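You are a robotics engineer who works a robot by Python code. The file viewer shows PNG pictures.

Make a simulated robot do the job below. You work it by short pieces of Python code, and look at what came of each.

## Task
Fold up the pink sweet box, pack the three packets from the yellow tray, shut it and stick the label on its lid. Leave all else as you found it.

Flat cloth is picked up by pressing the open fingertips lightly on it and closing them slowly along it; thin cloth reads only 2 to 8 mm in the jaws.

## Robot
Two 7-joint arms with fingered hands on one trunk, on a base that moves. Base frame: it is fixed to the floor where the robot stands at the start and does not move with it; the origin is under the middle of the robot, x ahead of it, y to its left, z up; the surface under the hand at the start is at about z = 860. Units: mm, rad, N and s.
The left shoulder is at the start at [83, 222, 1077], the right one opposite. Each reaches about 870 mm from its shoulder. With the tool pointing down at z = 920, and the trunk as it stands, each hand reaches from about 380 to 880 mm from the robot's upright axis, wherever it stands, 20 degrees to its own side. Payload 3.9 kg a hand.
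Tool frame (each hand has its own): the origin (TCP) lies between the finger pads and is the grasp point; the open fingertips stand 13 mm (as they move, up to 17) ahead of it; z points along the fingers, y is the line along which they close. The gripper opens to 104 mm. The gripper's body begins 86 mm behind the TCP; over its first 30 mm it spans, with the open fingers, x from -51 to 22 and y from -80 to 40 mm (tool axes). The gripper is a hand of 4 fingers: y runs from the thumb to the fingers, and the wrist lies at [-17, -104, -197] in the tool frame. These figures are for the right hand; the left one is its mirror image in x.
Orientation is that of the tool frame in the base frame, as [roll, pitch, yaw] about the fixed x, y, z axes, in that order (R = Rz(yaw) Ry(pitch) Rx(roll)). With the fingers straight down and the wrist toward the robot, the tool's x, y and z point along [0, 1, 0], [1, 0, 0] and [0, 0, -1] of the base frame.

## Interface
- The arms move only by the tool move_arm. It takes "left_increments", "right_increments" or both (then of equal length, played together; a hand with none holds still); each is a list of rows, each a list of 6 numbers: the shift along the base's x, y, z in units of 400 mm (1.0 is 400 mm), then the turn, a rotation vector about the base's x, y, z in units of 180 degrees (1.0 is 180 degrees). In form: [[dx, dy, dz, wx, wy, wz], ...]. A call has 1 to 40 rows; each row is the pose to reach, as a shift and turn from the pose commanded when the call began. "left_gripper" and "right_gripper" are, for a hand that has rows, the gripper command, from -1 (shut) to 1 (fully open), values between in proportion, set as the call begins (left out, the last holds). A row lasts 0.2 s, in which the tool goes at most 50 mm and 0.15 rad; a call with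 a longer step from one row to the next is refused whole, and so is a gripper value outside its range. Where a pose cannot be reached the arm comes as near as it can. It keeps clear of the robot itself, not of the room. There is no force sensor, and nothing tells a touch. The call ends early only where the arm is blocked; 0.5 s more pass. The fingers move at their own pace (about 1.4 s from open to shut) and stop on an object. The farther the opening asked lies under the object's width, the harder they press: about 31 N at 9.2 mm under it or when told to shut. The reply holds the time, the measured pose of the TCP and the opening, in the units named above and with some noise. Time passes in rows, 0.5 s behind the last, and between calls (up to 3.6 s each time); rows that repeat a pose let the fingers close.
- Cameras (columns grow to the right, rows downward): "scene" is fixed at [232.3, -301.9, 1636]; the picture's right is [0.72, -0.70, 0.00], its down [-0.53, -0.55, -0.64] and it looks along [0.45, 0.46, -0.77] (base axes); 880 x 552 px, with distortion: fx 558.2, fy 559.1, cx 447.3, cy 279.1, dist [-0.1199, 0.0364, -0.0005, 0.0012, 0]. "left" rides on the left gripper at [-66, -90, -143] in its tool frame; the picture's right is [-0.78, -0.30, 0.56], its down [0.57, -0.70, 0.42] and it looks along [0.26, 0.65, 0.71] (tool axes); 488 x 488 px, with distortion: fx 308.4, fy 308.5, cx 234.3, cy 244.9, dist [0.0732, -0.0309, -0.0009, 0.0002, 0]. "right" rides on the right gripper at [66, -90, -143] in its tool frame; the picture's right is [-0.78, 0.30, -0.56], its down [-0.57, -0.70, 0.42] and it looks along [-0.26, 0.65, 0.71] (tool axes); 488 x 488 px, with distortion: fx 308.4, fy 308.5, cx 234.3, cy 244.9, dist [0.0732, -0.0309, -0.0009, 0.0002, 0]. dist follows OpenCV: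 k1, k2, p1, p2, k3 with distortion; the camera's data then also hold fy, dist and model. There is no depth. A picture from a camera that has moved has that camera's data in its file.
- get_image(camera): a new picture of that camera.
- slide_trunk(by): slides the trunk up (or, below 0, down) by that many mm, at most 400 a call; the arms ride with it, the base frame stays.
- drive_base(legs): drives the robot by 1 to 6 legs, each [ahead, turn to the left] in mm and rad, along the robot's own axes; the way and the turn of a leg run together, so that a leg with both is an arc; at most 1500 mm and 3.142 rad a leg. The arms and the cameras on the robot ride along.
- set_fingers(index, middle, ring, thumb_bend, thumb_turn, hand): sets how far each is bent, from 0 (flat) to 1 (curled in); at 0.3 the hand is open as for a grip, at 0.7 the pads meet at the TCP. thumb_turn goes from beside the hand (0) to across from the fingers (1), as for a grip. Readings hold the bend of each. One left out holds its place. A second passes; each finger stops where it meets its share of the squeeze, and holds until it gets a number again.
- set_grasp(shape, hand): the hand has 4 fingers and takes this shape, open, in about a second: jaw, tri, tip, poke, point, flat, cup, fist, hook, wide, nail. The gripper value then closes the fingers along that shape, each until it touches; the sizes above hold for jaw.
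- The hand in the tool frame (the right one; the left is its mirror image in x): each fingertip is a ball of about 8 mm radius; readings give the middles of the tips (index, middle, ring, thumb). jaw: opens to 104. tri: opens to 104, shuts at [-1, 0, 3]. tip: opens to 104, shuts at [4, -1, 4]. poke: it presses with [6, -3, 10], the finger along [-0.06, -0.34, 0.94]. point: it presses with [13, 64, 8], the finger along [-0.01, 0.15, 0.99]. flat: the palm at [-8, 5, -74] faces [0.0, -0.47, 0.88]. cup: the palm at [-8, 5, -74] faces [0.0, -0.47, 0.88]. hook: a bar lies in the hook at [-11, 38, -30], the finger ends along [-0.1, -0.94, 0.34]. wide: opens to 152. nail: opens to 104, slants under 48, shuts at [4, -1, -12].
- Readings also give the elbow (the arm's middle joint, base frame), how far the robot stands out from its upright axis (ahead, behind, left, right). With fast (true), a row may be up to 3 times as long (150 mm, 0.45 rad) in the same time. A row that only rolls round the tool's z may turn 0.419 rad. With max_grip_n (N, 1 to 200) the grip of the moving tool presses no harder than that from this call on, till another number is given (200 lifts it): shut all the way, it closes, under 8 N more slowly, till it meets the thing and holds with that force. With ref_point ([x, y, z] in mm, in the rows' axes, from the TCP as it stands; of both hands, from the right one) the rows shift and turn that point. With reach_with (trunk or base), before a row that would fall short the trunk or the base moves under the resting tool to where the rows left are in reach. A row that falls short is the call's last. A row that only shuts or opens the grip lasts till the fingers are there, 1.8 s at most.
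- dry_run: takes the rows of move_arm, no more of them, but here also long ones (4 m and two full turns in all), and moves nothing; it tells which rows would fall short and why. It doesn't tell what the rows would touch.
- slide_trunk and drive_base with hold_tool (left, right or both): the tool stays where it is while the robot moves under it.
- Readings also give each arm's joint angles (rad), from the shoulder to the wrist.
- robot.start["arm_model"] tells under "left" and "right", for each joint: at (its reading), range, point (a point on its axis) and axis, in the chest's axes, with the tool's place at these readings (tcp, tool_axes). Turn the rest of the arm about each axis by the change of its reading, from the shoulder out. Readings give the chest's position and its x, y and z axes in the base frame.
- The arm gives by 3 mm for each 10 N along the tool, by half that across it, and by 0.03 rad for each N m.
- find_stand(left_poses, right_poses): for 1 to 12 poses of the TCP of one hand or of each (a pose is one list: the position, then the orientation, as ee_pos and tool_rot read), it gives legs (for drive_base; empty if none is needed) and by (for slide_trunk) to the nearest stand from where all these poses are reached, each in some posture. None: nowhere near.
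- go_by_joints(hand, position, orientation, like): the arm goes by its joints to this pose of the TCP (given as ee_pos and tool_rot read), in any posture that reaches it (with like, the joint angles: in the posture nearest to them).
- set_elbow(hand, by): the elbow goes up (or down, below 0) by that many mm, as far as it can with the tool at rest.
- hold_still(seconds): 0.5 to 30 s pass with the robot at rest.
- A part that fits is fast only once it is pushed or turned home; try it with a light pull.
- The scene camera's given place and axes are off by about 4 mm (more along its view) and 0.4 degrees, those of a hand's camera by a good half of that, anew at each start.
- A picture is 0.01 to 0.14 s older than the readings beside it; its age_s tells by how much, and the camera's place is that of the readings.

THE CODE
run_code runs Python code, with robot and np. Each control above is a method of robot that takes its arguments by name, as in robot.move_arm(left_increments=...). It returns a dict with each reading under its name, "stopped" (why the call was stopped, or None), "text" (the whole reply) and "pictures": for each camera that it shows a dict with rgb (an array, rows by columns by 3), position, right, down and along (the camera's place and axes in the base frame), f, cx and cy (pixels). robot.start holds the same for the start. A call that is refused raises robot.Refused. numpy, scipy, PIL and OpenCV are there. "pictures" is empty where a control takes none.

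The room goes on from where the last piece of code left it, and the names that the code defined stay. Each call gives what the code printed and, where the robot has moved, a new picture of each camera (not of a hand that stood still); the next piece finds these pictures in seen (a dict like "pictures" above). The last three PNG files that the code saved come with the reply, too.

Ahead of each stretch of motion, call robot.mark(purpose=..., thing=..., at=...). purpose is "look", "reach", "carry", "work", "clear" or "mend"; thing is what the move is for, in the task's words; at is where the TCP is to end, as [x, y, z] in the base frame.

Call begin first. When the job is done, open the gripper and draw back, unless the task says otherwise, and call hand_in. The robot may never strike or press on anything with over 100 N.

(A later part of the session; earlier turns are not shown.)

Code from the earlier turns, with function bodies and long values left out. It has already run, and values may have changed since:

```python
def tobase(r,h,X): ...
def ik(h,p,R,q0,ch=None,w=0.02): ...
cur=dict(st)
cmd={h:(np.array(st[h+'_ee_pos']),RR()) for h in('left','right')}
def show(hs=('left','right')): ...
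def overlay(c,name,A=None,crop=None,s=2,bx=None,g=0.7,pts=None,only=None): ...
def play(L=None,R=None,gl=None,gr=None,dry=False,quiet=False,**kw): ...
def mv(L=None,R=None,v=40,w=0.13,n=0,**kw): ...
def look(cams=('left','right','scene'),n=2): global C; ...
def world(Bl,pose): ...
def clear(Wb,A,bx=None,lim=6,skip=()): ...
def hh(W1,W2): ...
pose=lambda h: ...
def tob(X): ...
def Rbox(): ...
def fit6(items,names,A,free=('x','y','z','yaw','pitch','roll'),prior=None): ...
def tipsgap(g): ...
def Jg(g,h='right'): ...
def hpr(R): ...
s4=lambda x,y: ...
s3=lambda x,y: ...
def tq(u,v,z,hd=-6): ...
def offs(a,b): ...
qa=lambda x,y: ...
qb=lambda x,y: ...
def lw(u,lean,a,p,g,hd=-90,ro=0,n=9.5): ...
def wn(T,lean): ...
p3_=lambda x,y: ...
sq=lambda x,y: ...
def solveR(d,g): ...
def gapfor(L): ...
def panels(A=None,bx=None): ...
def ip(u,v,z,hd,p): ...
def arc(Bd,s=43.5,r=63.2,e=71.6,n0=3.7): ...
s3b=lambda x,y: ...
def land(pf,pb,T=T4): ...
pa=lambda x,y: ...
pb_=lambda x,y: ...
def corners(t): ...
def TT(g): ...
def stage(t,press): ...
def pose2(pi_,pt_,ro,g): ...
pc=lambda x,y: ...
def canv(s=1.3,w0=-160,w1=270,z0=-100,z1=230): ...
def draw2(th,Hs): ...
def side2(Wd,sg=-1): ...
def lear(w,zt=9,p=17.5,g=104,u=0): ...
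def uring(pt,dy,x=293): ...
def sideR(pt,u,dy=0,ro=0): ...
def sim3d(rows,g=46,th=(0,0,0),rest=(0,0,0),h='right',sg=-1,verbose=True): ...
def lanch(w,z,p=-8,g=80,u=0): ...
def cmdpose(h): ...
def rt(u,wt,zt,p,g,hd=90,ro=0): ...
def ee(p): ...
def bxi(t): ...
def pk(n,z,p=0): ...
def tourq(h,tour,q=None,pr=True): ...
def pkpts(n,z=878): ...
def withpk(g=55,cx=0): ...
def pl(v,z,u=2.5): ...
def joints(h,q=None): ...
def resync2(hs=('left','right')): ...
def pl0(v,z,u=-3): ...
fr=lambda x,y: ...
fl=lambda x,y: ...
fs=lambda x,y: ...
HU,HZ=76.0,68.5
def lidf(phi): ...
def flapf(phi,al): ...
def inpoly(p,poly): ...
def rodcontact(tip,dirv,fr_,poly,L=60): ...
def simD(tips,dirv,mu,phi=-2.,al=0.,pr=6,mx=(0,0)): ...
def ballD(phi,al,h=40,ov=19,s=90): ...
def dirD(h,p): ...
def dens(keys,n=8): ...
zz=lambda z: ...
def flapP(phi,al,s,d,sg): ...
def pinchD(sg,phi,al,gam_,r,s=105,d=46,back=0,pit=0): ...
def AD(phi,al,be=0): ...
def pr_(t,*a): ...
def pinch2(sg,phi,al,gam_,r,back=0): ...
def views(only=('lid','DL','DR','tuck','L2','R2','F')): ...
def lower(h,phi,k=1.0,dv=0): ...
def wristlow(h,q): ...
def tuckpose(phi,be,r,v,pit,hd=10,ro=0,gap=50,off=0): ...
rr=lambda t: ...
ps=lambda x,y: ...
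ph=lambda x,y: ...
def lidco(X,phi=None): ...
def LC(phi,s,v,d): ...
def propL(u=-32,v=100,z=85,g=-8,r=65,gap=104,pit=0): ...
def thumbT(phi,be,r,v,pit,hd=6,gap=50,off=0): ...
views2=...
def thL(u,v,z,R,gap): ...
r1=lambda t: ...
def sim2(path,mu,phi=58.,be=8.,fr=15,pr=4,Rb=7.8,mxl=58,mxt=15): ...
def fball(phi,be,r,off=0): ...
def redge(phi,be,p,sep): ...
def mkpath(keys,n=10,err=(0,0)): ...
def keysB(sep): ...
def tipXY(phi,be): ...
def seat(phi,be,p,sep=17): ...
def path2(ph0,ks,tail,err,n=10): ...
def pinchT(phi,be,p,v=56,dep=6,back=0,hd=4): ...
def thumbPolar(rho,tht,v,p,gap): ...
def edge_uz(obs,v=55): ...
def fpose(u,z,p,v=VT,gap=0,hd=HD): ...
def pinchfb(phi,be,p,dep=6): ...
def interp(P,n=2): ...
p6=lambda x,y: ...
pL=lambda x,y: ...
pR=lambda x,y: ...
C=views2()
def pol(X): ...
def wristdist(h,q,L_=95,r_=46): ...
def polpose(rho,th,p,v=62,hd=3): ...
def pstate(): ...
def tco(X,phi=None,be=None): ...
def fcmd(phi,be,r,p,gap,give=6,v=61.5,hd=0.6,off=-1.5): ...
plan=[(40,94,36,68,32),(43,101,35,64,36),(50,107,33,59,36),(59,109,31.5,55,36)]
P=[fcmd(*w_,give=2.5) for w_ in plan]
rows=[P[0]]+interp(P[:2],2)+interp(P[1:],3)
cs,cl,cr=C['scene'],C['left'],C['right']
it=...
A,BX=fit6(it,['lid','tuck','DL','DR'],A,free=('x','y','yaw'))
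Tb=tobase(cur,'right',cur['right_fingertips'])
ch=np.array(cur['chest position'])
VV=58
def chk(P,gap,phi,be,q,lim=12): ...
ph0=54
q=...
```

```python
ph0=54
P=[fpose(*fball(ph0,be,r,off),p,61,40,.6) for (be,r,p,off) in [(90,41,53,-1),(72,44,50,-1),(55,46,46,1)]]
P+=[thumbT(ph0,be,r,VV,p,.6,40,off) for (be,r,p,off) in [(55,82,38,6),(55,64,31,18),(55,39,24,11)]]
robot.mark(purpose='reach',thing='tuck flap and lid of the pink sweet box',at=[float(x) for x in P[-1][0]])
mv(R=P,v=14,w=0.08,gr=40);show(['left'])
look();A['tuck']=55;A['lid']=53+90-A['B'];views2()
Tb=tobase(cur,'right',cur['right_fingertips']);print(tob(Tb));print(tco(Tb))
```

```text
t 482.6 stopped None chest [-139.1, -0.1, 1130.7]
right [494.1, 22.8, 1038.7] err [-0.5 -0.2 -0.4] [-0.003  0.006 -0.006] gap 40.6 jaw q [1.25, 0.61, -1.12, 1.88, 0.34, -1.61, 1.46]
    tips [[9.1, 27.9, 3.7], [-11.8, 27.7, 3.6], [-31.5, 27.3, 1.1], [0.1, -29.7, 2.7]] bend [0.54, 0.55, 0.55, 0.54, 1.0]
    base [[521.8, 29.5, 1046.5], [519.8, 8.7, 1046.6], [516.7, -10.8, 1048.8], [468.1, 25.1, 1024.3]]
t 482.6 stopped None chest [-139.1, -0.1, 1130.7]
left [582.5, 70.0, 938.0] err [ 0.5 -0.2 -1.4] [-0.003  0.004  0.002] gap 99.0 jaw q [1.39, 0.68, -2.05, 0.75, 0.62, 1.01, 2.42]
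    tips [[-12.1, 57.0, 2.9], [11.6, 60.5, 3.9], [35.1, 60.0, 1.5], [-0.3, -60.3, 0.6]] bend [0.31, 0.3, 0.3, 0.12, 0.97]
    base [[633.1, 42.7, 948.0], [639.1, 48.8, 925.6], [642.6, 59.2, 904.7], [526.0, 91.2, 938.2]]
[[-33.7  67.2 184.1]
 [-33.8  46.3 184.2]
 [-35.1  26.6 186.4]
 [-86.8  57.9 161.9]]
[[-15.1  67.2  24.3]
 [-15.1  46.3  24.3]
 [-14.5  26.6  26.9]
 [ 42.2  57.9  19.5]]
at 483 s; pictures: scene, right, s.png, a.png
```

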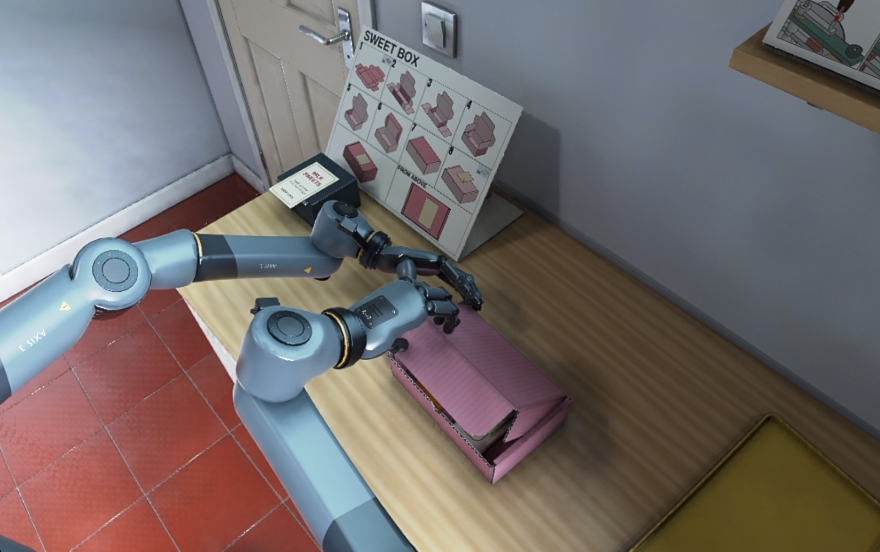

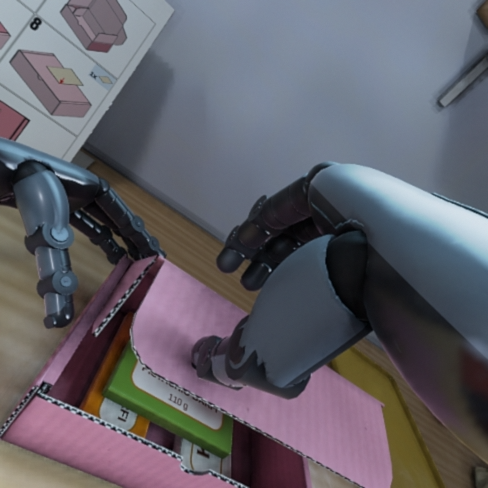

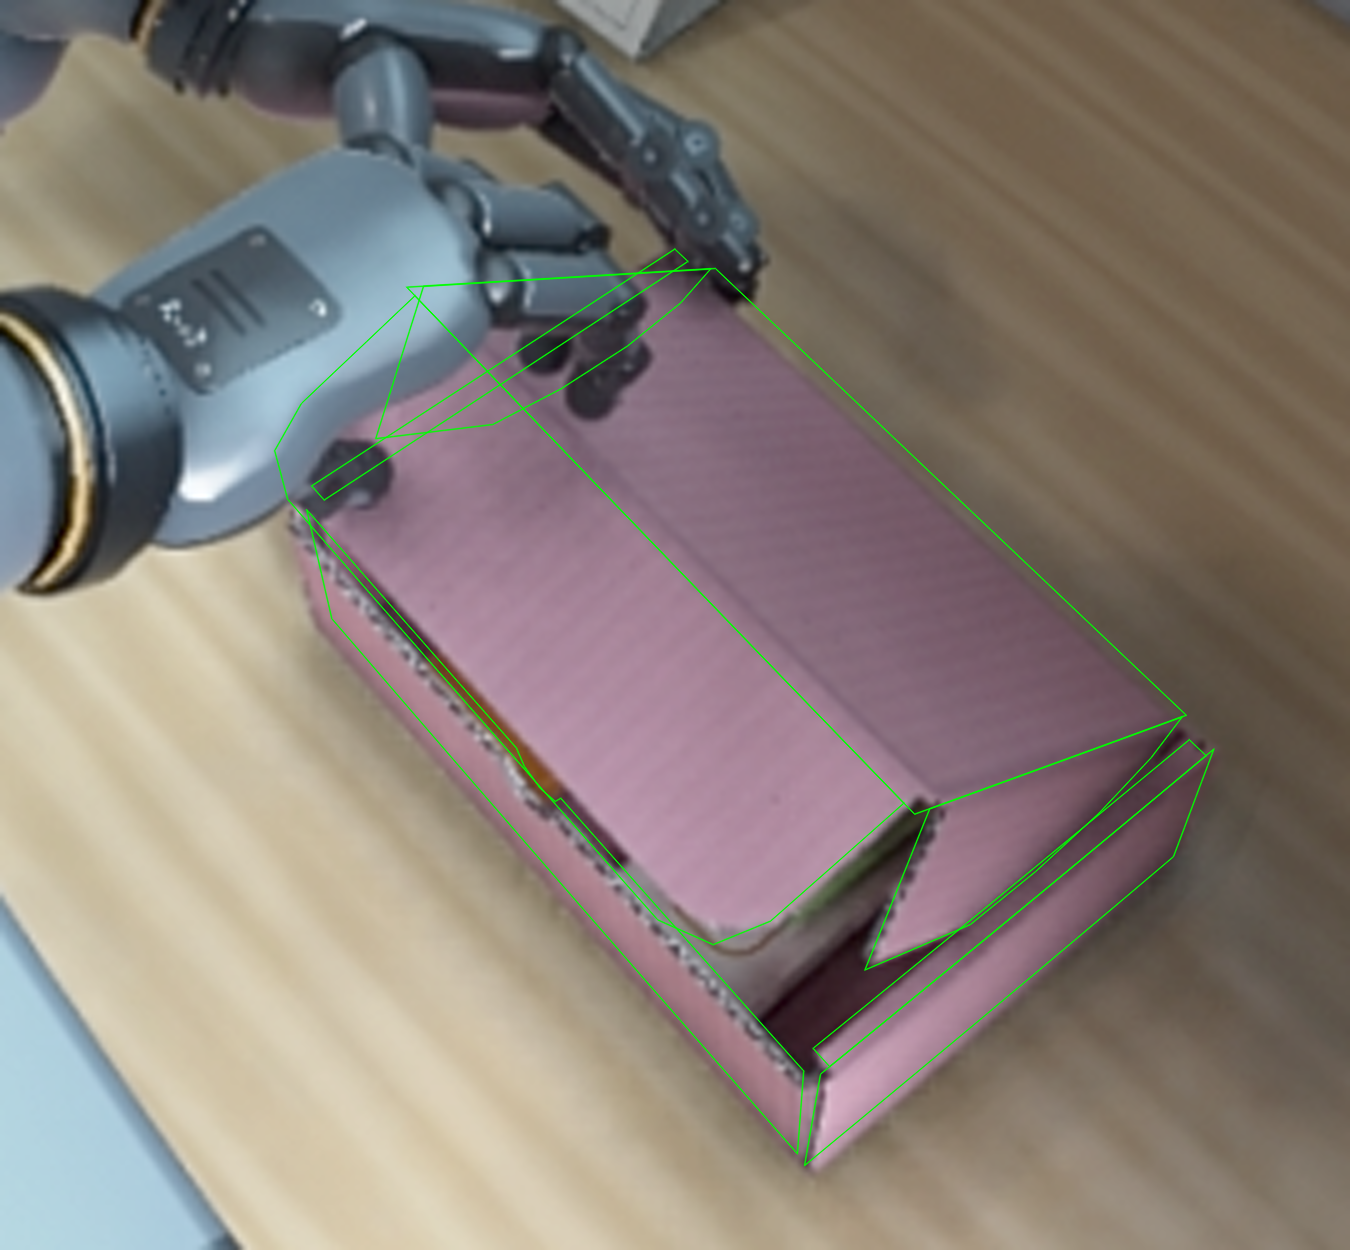

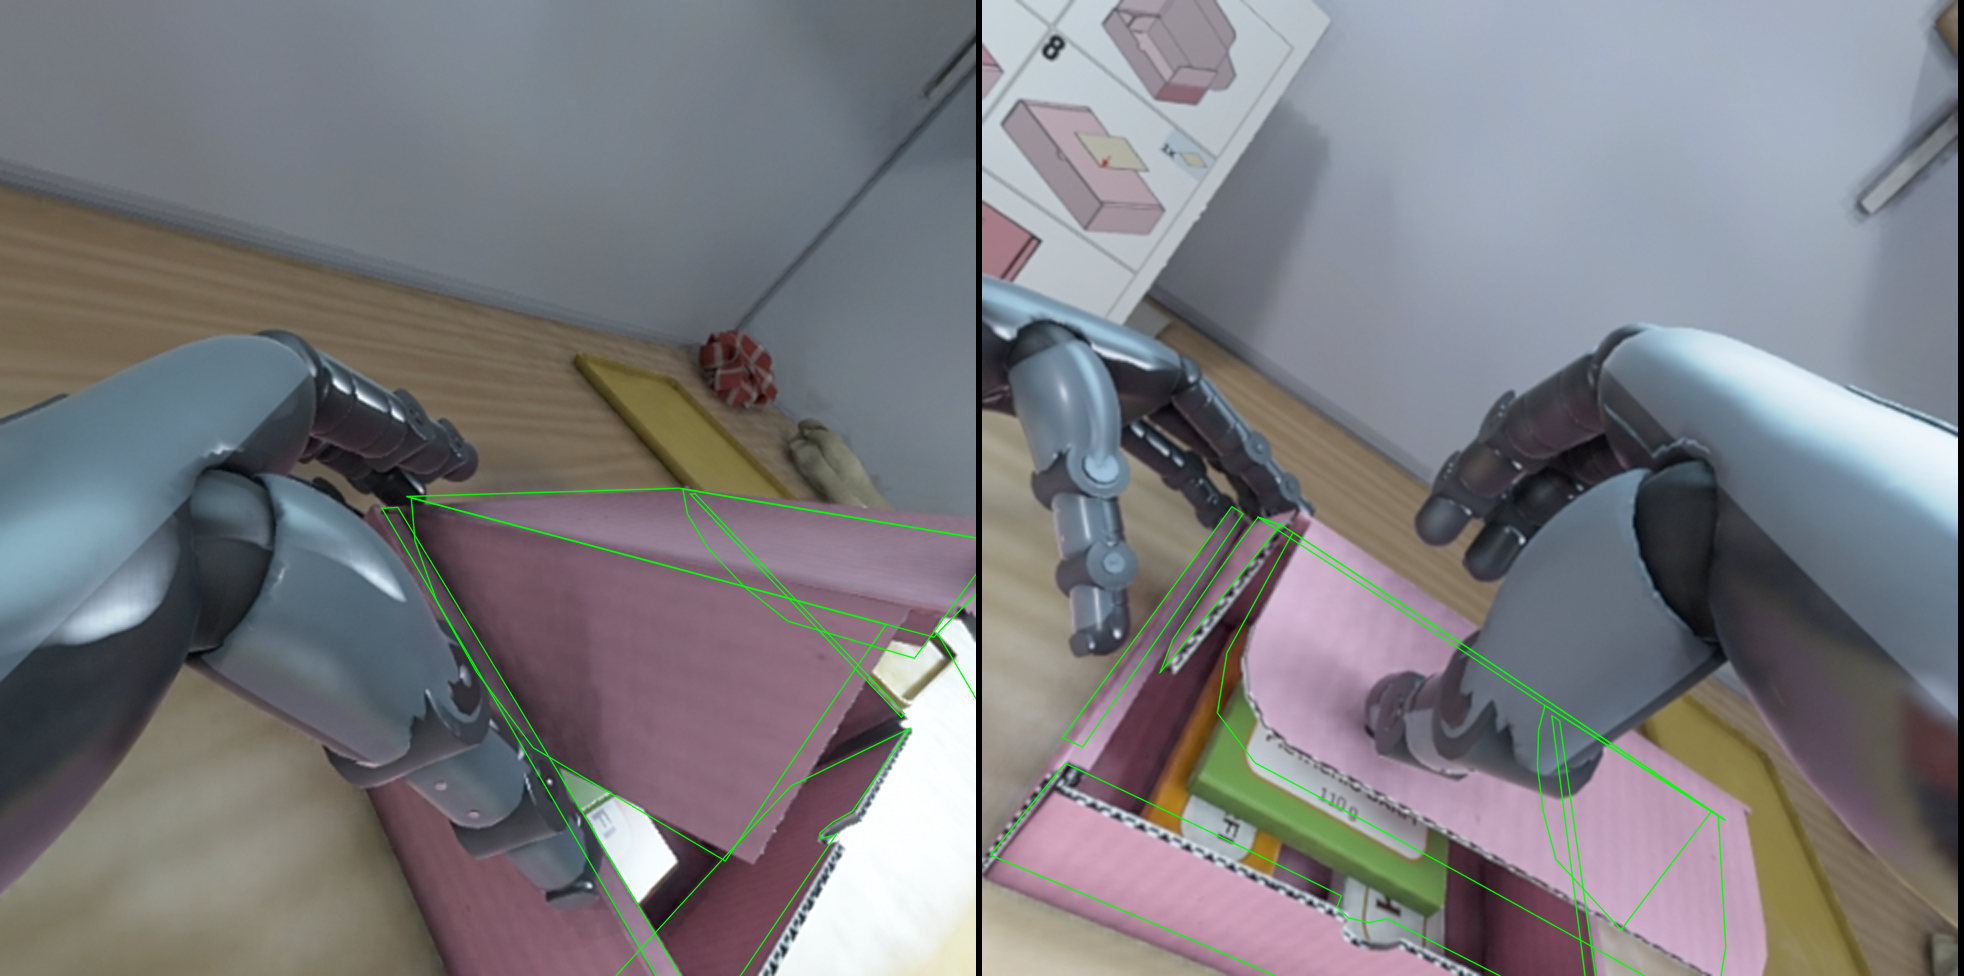

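```python
cs,cl,cr=C['scene'],C['left'],C['right']
it=[(cs,'F',8,ps(808,1078)),(cs,'R1',0,ps(810,1165)),(cs,'R1',2,ps(1215,748)),(cs,'F',1,ps(315,625)),(cs,'F',2,ps(293,520)),(cs,'lid',3,ps(930,808)),(cs,'DR',5,ps(872,963)),(cs,'tuck',6,ps(722,935)),
(cr,'lid',2,ph(1302-982,520)),(cr,'F',2,ph(1062-982,785)),(cr,'F',5,ph(1360-982,940)),(cr,'lid',3,ph(1745-982,812)),(cr,'DL',5,ph(1178-982,668)),(cl,'DL',5,ph(753,862)),(cl,'F',5,ph(822,842)),(cl,'DL',6,ph(908,612))]
A,BX=fit6(it,['lid','tuck','DL','DR'],A,free=('x','y','yaw'))
Tb=tobase(cur,'right',cur['right_fingertips']);print(tco(Tb),tob(tobase(cur,'left',cur['left_fingertips'])));views2()
overlay(C['right'],'r.png',A,crop=(0,230,300,488),s=5,only=('lid','DL','tuck','L2','F'))
```

```text
{'lid': 53.0, 'tuck': 51.3, 'DL': 87.2, 'DR': 86.3} {'x': 546.3, 'y': -42.3, 'z': 862.4, 'yaw': -4.6, 'pitch': 0.0, 'roll': 0.0} res [0.8 2.2 1.3 2.6 1.7 0.3 0.9 0.5 2.7 3.5 6.5 4.4 5.6 1.3 3.7 2.2]
[[-11.4  69.6  21.2]
 [-11.   48.7  21.4]
 [-10.   29.   23.8]
 [ 45.3  60.9  10.5]] [[ 79.6  91.7  85.6]
 [ 85.1  98.2  63.2]
 [ 87.7 108.9  42.3]
 [-31.  131.4  75.8]]
at 483 s; pictures: s.png, a.png, r.png
```

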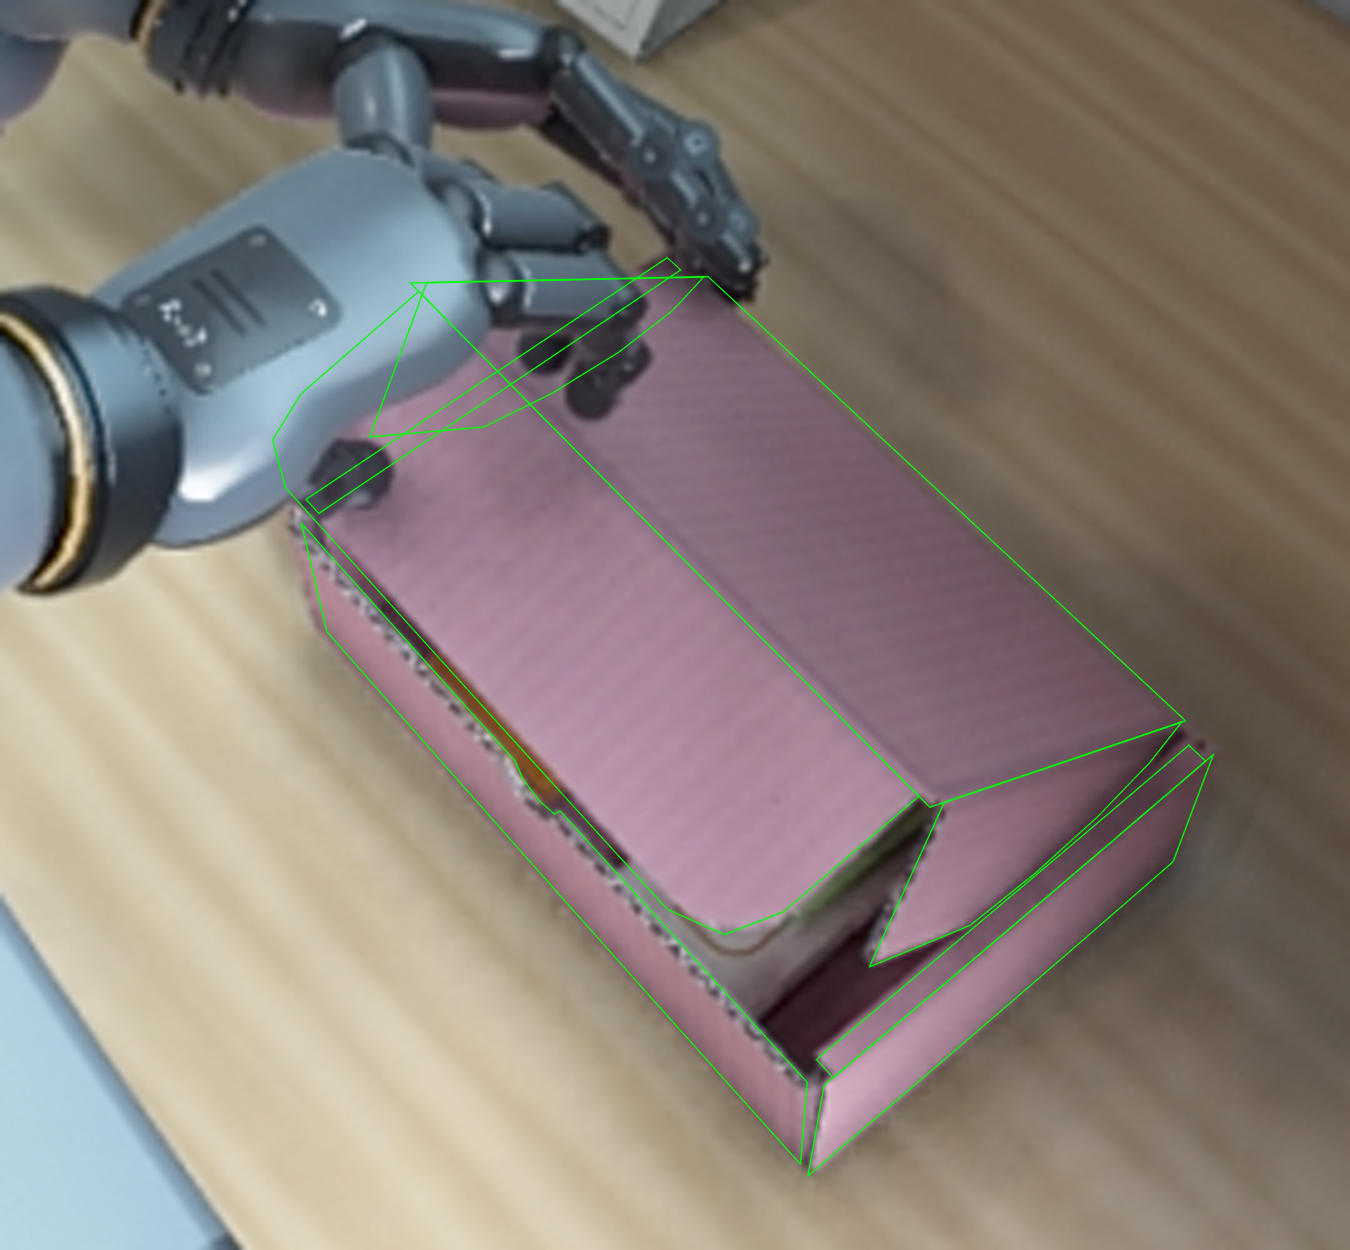

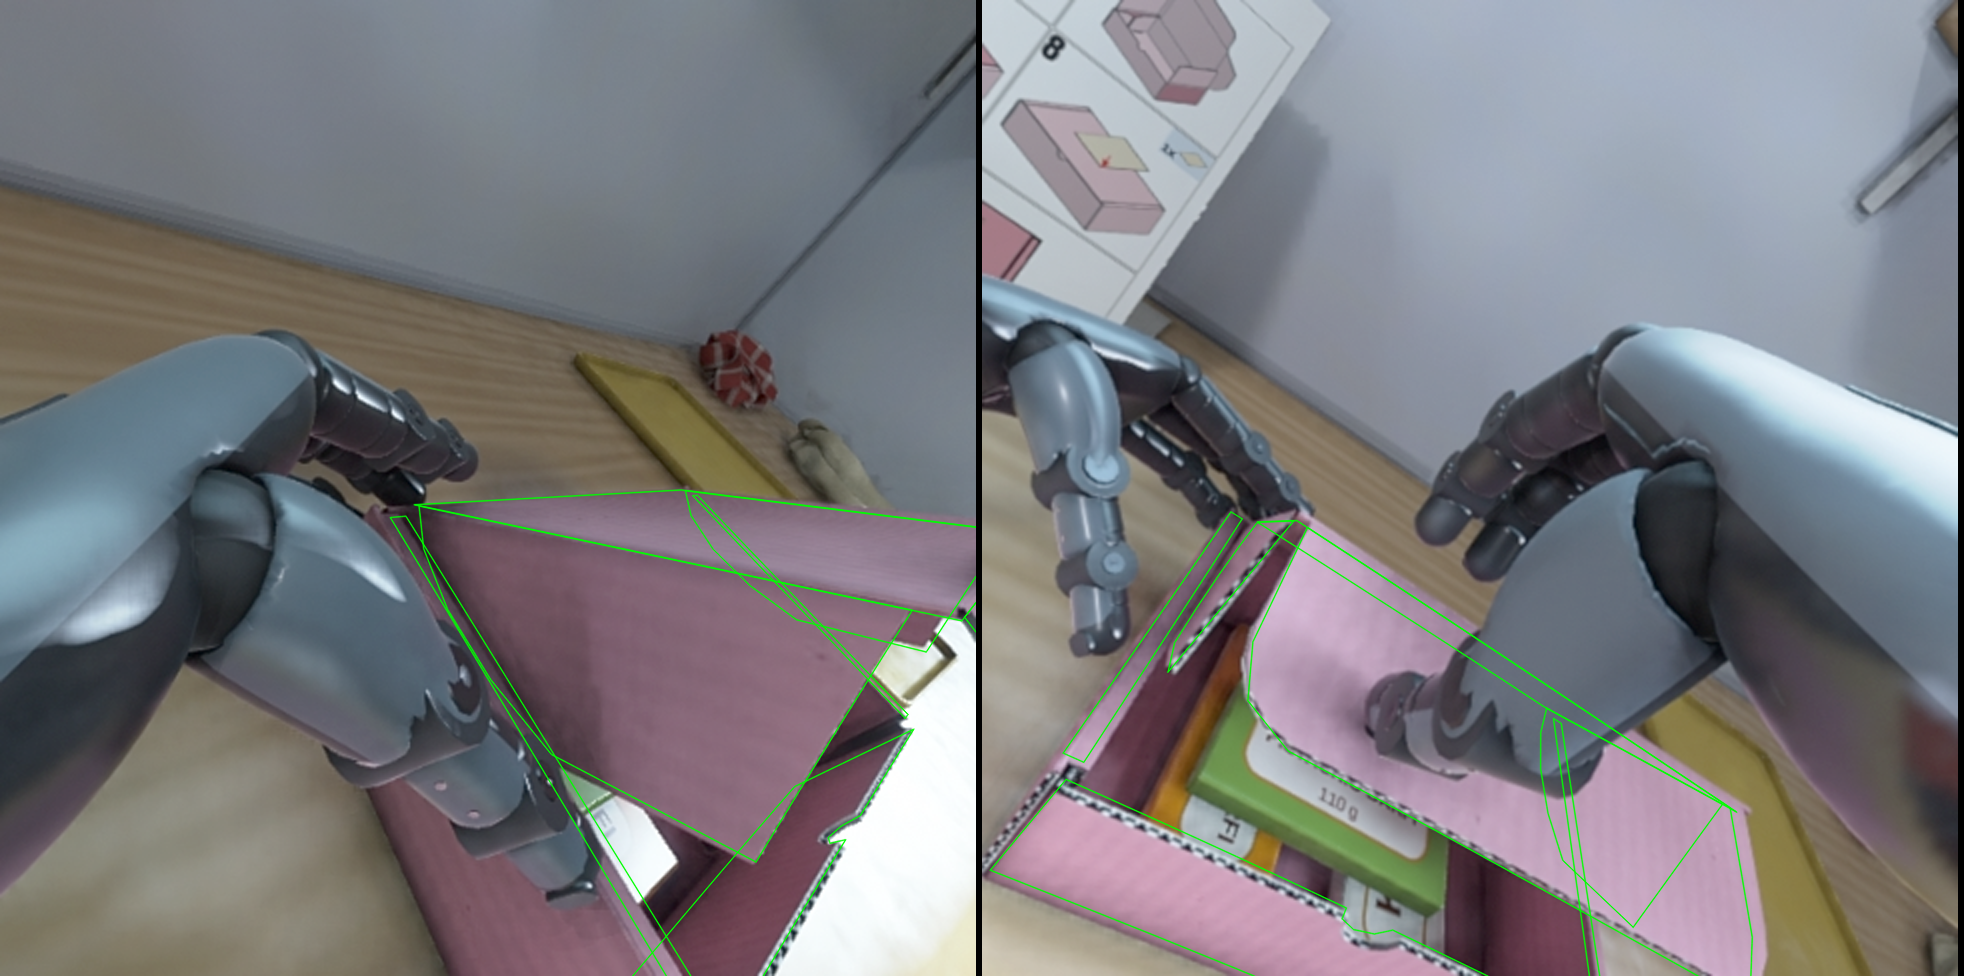

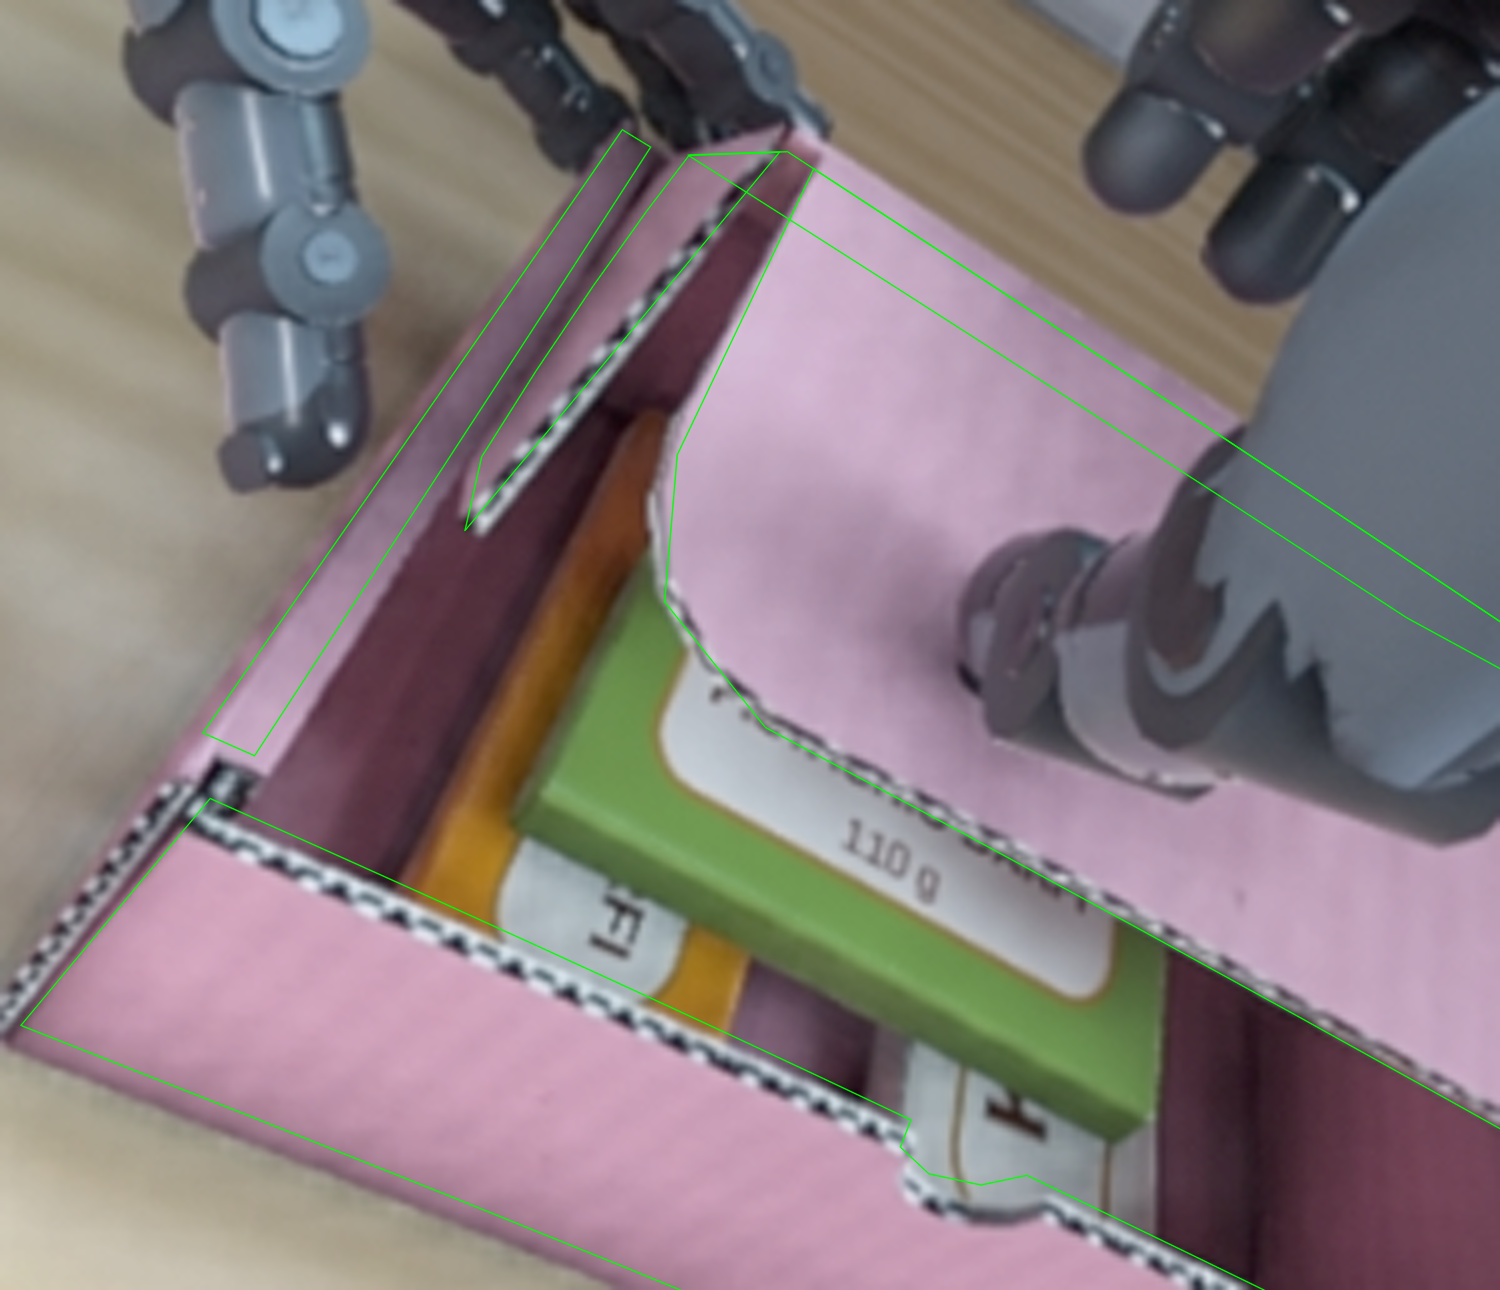

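```python
VV=60
def tcmd(phi,be,r,p,gap=40,off=0,give=0,hd=0):
    P=thumbT(phi,be,r,VV,p,hd,gap,off-give*.5);return (P[0]+Rbox()@np.array([give*.55,0,0]),P[1])
plan=[(50.7,52,39,23,40,2.5,0),(50.7,60,38,22.5,40,0,.5),(50.7,75,36,21.5,40,0,2),(51,92,34,20.5,40,0,4),(53,106,32,21,40,0,5),(57,107,32,25,40,0,5),(61,107,32,29,40,0,5)]
P=[tcmd(*w_) for w_ in plan];q=np.array(cur['right_joint angles']);ch=np.array(cur['chest position'])
for w_,p in zip(plan,P): q=chk(tcmd(*w_[:6]),40,w_[0],w_[1],q,lim=8)
robot.mark(purpose='work',thing='tuck flap and lid of the pink sweet box',at=[float(x) for x in P[-1][0]])
mv(R=P,v=6,w=0.04);show(['left'])
look();A['tuck']=107;A['lid']=61+90-A['B'];BX.update(x=548.5,y=-41.5,yaw=-5.1);views2()
Tb=tobase(cur,'right',cur['right_fingertips']);print(lidco(Tb));print(tco(Tb))
```

```text
[ 499.   22. 1042.] p 23 [ 1.26  0.62 -1.11  1.86  0.36 -1.59  1.44] 0.0 wl 224.4 {'tuck': ('thumbT', 3.8)} F [151.5  49.  -27.7] T [39.  60.  13.1] ('thumbT', 'thumbT', 107.2)
[ 501.   22. 1034.] p 22 [ 1.25  0.61 -1.11  1.85  0.36 -1.58  1.44] 0.0 wl 218.2 {'tuck': ('thumbT', 1.3)} F [144.9  49.  -22.5] T [38.  60.  10.5] ('thumbT', 'thumbT', 101.1)
[ 505.   21. 1024.] p 22 [ 1.24  0.61 -1.12  1.83  0.37 -1.56  1.44] 0.0 wl 212.3 {'tuck': ('thumbT', 1.4)} F [135.4  49.  -17.6] T [35.9 60.  10.5] ('thumbT', 'thumbT', 93.5)
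[ 512.   21. 1015.] p 20 [ 1.23  0.6  -1.12  1.8   0.38 -1.54  1.43] 0.0 wl 206.3 {'lid': ('indexT', 5.0), 'tuck': ('thumbT', 1.5)} F [124.2  49.  -14.6] T [34.1 60.  10.5] ('thumbT', 'thumbT', 85.4)
[ 516.   20. 1006.] p 21 [ 1.22  0.6  -1.14  1.79  0.35 -1.52  1.44] 0.0 wl 195.5 {'lid': ('indexT', 4.9), 'tuck': ('thumbT', 1.6)} F [114.9  49.  -14.5] T [31.9 60.  10.5] ('thumbT', 'thumbT', 78.2)
[511.  21. 998.] p 25 [ 1.2   0.61 -1.18  1.82  0.25 -1.51  1.5 ] 0.0 wl 173.4 {'lid': ('indexT', 4.9), 'tuck': ('thumbT', 1.6)} F [114.2  49.  -14.5] T [32.  60.  10.5] ('thumbT', 'thumbT', 74.1)
[507.  21. 989.] p 29 [ 1.17  0.62 -1.23  1.84  0.14 -1.5   1.55] 0.0 wl 151.3 {'lid': ('middleT', 5.0), 'tuck': ('thumbT', 1.6)} F [114.2  49.  -14.4] T [31.9 60.  10.5] ('indexT', 'thumbT', 70.8)
t 485.5 stopped None chest [-139.9, -0.9, 1133.4]
right [510.6, 21.4, 991.8] err [-1.6  0.7  2.8] [ 0.004  0.006 -0.004] gap 40.6 jaw q [1.17, 0.6, -1.22, 1.82, 0.15, -1.5, 1.54]
    tips [[9.1, 27.9, 3.7], [-11.8, 27.7, 3.6], [-31.5, 27.3, 1.1], [-1.4, -27.8, 2.0]] bend [0.54, 0.55, 0.55, 0.54, 1.0]
    base [[537.5, 28.2, 1001.9], [535.5, 7.4, 1001.9], [532.3, -12.1, 1003.8], [487.1, 22.0, 976.7]]
t 485.5 stopped None chest [-139.9, -0.9, 1133.4]
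left [582.1, 69.8, 938.4] err [ 0.1 -0.4 -1. ] [-0.004  0.002  0.003] gap 99.0 jaw q [1.39, 0.68, -2.05, 0.74, 0.62, 1.02, 2.42]
    tips [[-12.1, 57.0, 2.9], [11.0, 60.9, 4.2], [35.1, 60.0, 1.5], [-0.3, -60.3, 0.6]] bend [0.31, 0.3, 0.3, 0.11, 0.97]
    base [[632.7, 42.5, 948.5], [638.9, 48.0, 926.6], [642.2, 59.0, 905.2], [525.6, 90.9, 938.5]]
[[115.8  68.5 -17. ]
 [116.   47.6 -16.9]
 [118.2  27.8 -17.8]
 [147.1  57.8  29.2]]
[[ -7.4  68.5 -33.9]
 [ -7.4  47.6 -33.6]
 [ -8.9  27.8 -31.8]
 [ 27.6  57.8   9.6]]
at 485 s; pictures: scene, right, s.png, a.png
```

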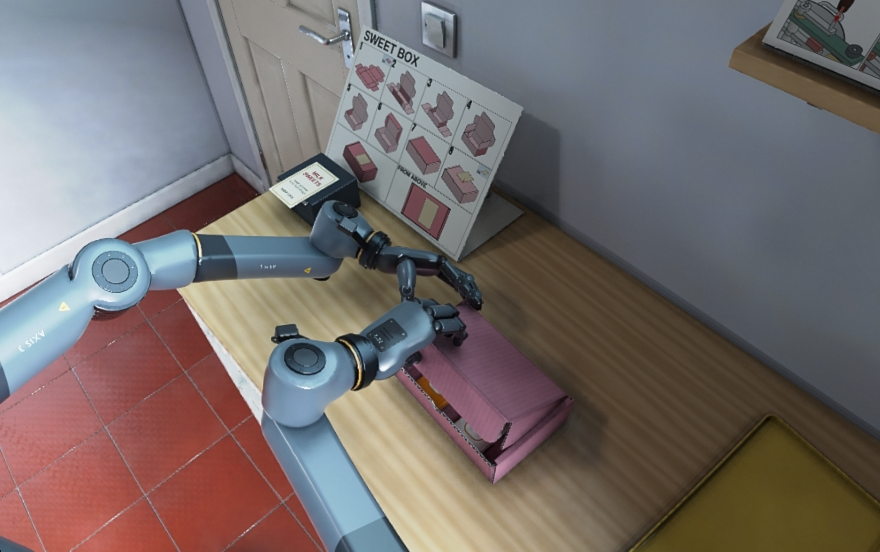

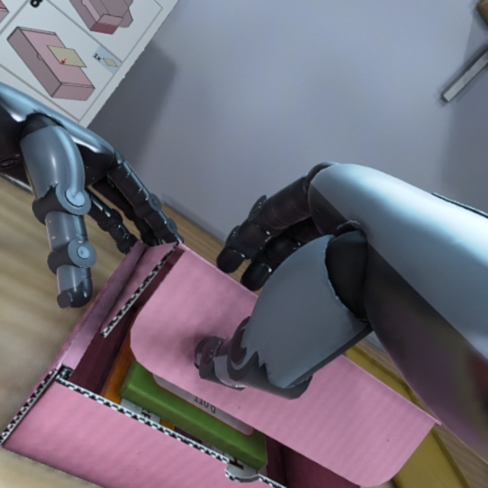

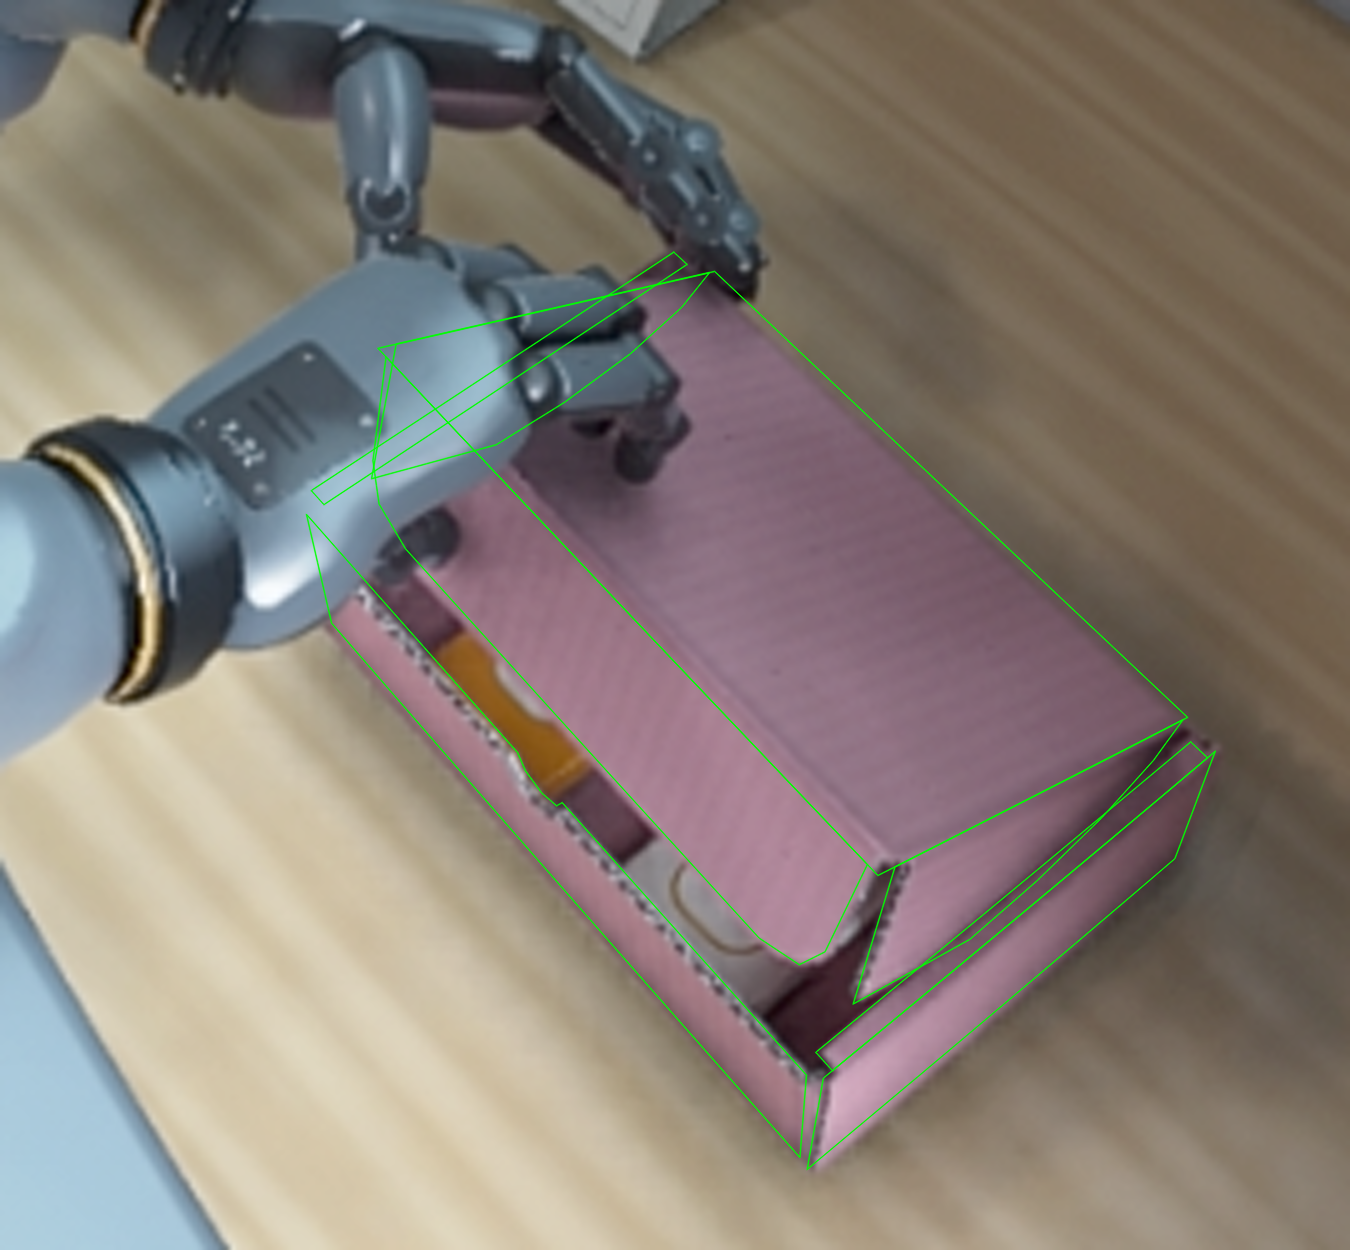

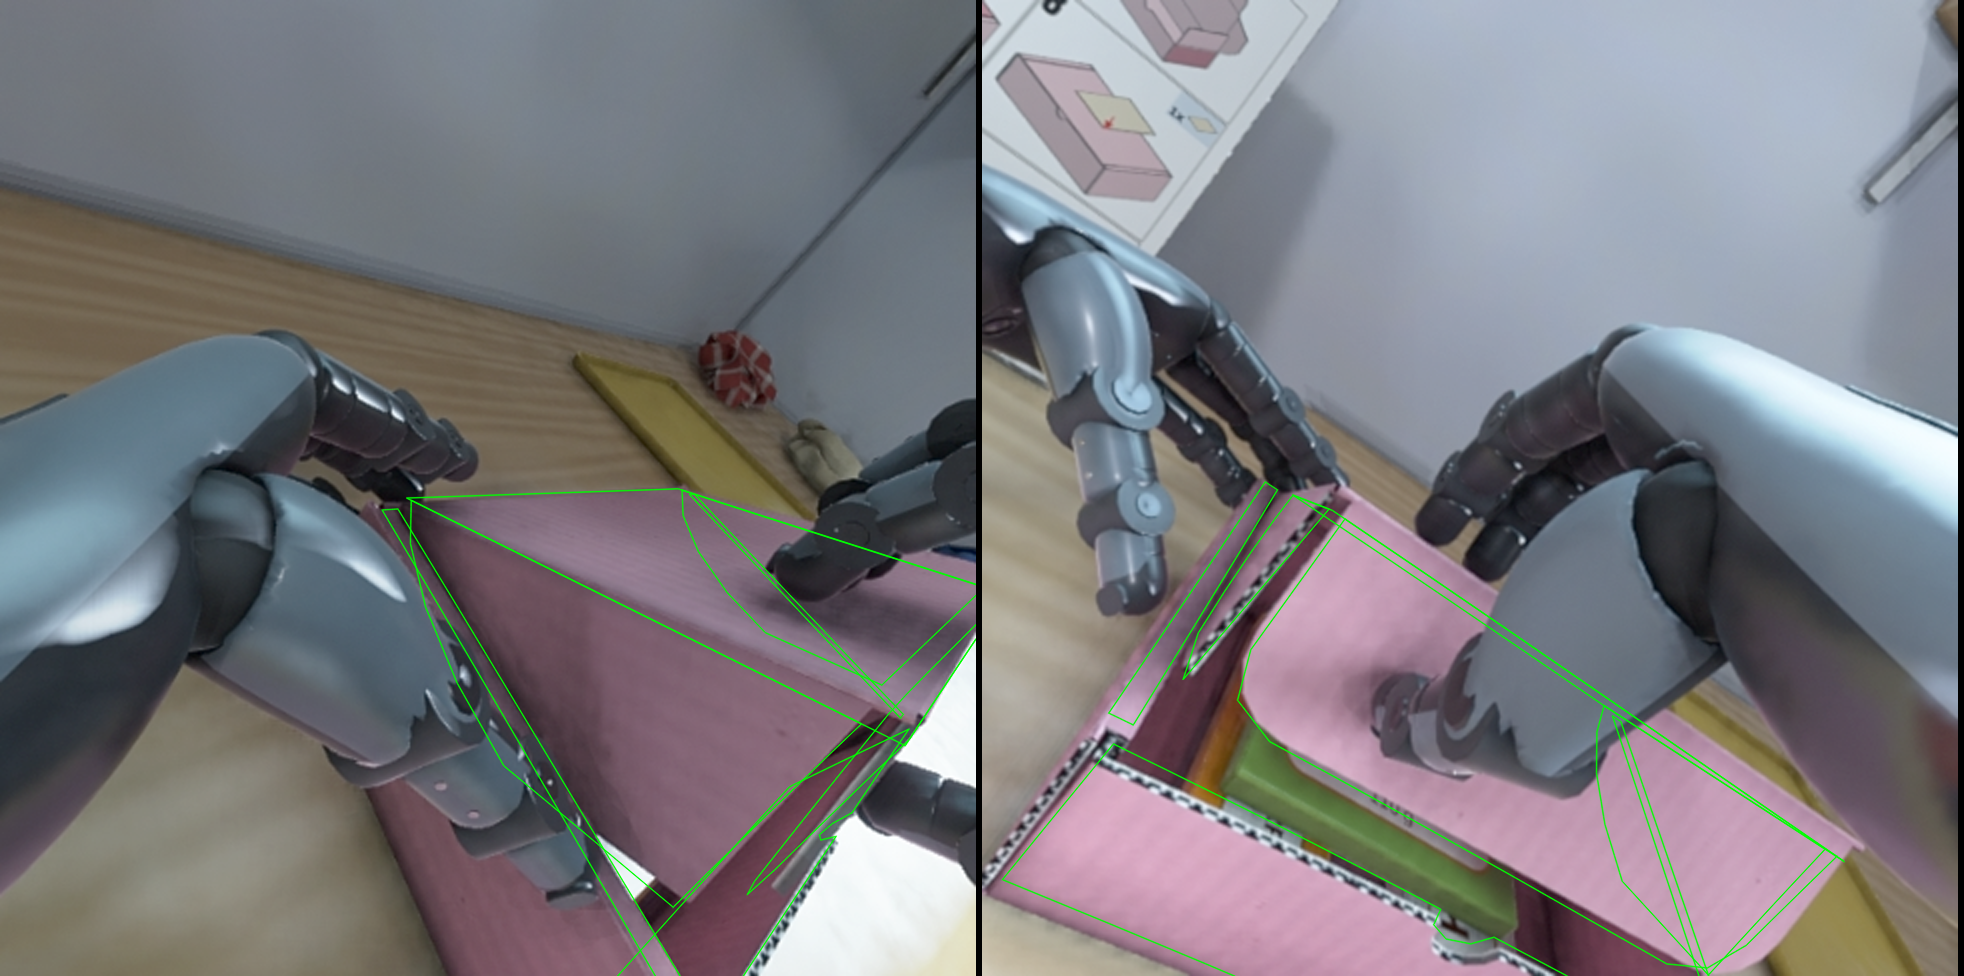

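```python
BX.update(x=546.3,y=-42.3,yaw=-4.6)
plan=[(66,107,32,33,40,0,5),(70,107,32,36.5,40,0,5),(74,107,32,40,40,0,5)]
P=[tcmd(*w_) for w_ in plan];q=np.array(cur['right_joint angles']);ch=np.array(cur['chest position'])
for w_,p in zip(plan,P): q=chk(tcmd(*w_[:6]),40,w_[0],w_[1],q,lim=8)
robot.mark(purpose='work',thing='lid of the pink sweet box',at=[float(x) for x in P[-1][0]])
mv(R=P,v=6,w=0.04);show(['left'])
look();A['tuck']=105;A['lid']=72.5+90-A['B'];BX.update(x=548.5,y=-41.5,yaw=-4.8);views2()
Tb=tobase(cur,'right',cur['right_fingertips']);print(lidco(Tb));print(tco(Tb));print(tob(Tb))
```

```text
[503.  21. 978.] p 33 [ 1.14  0.61 -1.28  1.84  0.02 -1.49  1.6 ] 0.0 wl 126.7 {'lid': ('middleT', 4.4), 'tuck': ('thumbT', 1.6)} F [113.4  49.  -13.9] T [32.  60.  10.5] ('indexT', 'thumbT', 63.7)
[500.  22. 969.] p 36 [ 1.12  0.61 -1.32  1.84 -0.07 -1.49  1.65] 0.0 wl 105.5 {'lid': ('indexT', 4.2), 'tuck': ('thumbT', 1.6)} F [113.   49.  -13.6] T [32.  60.  10.5] ('indexT', 'thumbT', 58.9)
[498.  22. 960.] p 40 [ 1.1   0.61 -1.37  1.83 -0.16 -1.49  1.7 ] 0.0 wl 84.0 {'F': ('thumbT', 0.1), 'lid': ('middleT', 3.9), 'tuck': ('thumbT', 1.6)} F [112.6  49.  -13.3] T [31.9 60.  10.5] ('indexT', 'thumbT', 54.6)
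t 487.2 stopped None chest [-139.6, -0.9, 1132.9]
right [501.0, 21.9, 961.3] err [-1.9  0.5  1. ] [-0.002  0.008 -0.002] gap 41.9 jaw q [1.11, 0.61, -1.36, 1.82, -0.15, -1.48, 1.7]
    tips [[9.1, 27.9, 3.7], [-11.8, 27.7, 3.6], [-31.5, 27.3, 1.1], [0.3, -29.2, 2.0]] bend [0.54, 0.55, 0.55, 0.52, 1.0]
    base [[525.5, 29.1, 976.2], [523.6, 8.3, 976.2], [520.1, -11.2, 977.9], [479.9, 23.9, 941.2]]
t 487.2 stopped None chest [-139.6, -0.9, 1132.9]
left [582.3, 69.8, 938.3] err [ 0.3 -0.4 -1.1] [-0.004  0.002  0.003] gap 98.6 jaw q [1.39, 0.68, -2.05, 0.74, 0.62, 1.02, 2.42]
    tips [[-12.1, 57.0, 2.9], [11.0, 60.1, 4.2], [35.1, 60.0, 1.5], [-0.3, -60.3, 0.6]] bend [0.31, 0.3, 0.3, 0.11, 0.97]
    base [[632.9, 42.5, 948.4], [638.4, 48.3, 926.5], [642.4, 59.0, 905.1], [525.8, 90.9, 938.4]]
[[113.6  68.4 -11.7]
 [113.8  47.5 -11.6]
 [116.   27.8 -12.7]
 [146.1  59.4  35.3]]
[[ -2.9  68.4 -34.3]
 [ -2.9  47.5 -34.1]
 [ -4.5  27.8 -32.3]
 [ 34.1  59.4   9.2]]
[[-28.8  68.4 113.8]
 [-29.   47.5 113.8]
 [-30.8  27.8 115.5]
 [-73.9  59.4  78.8]]
at 487 s; pictures: scene, right, s.png, a.png
```

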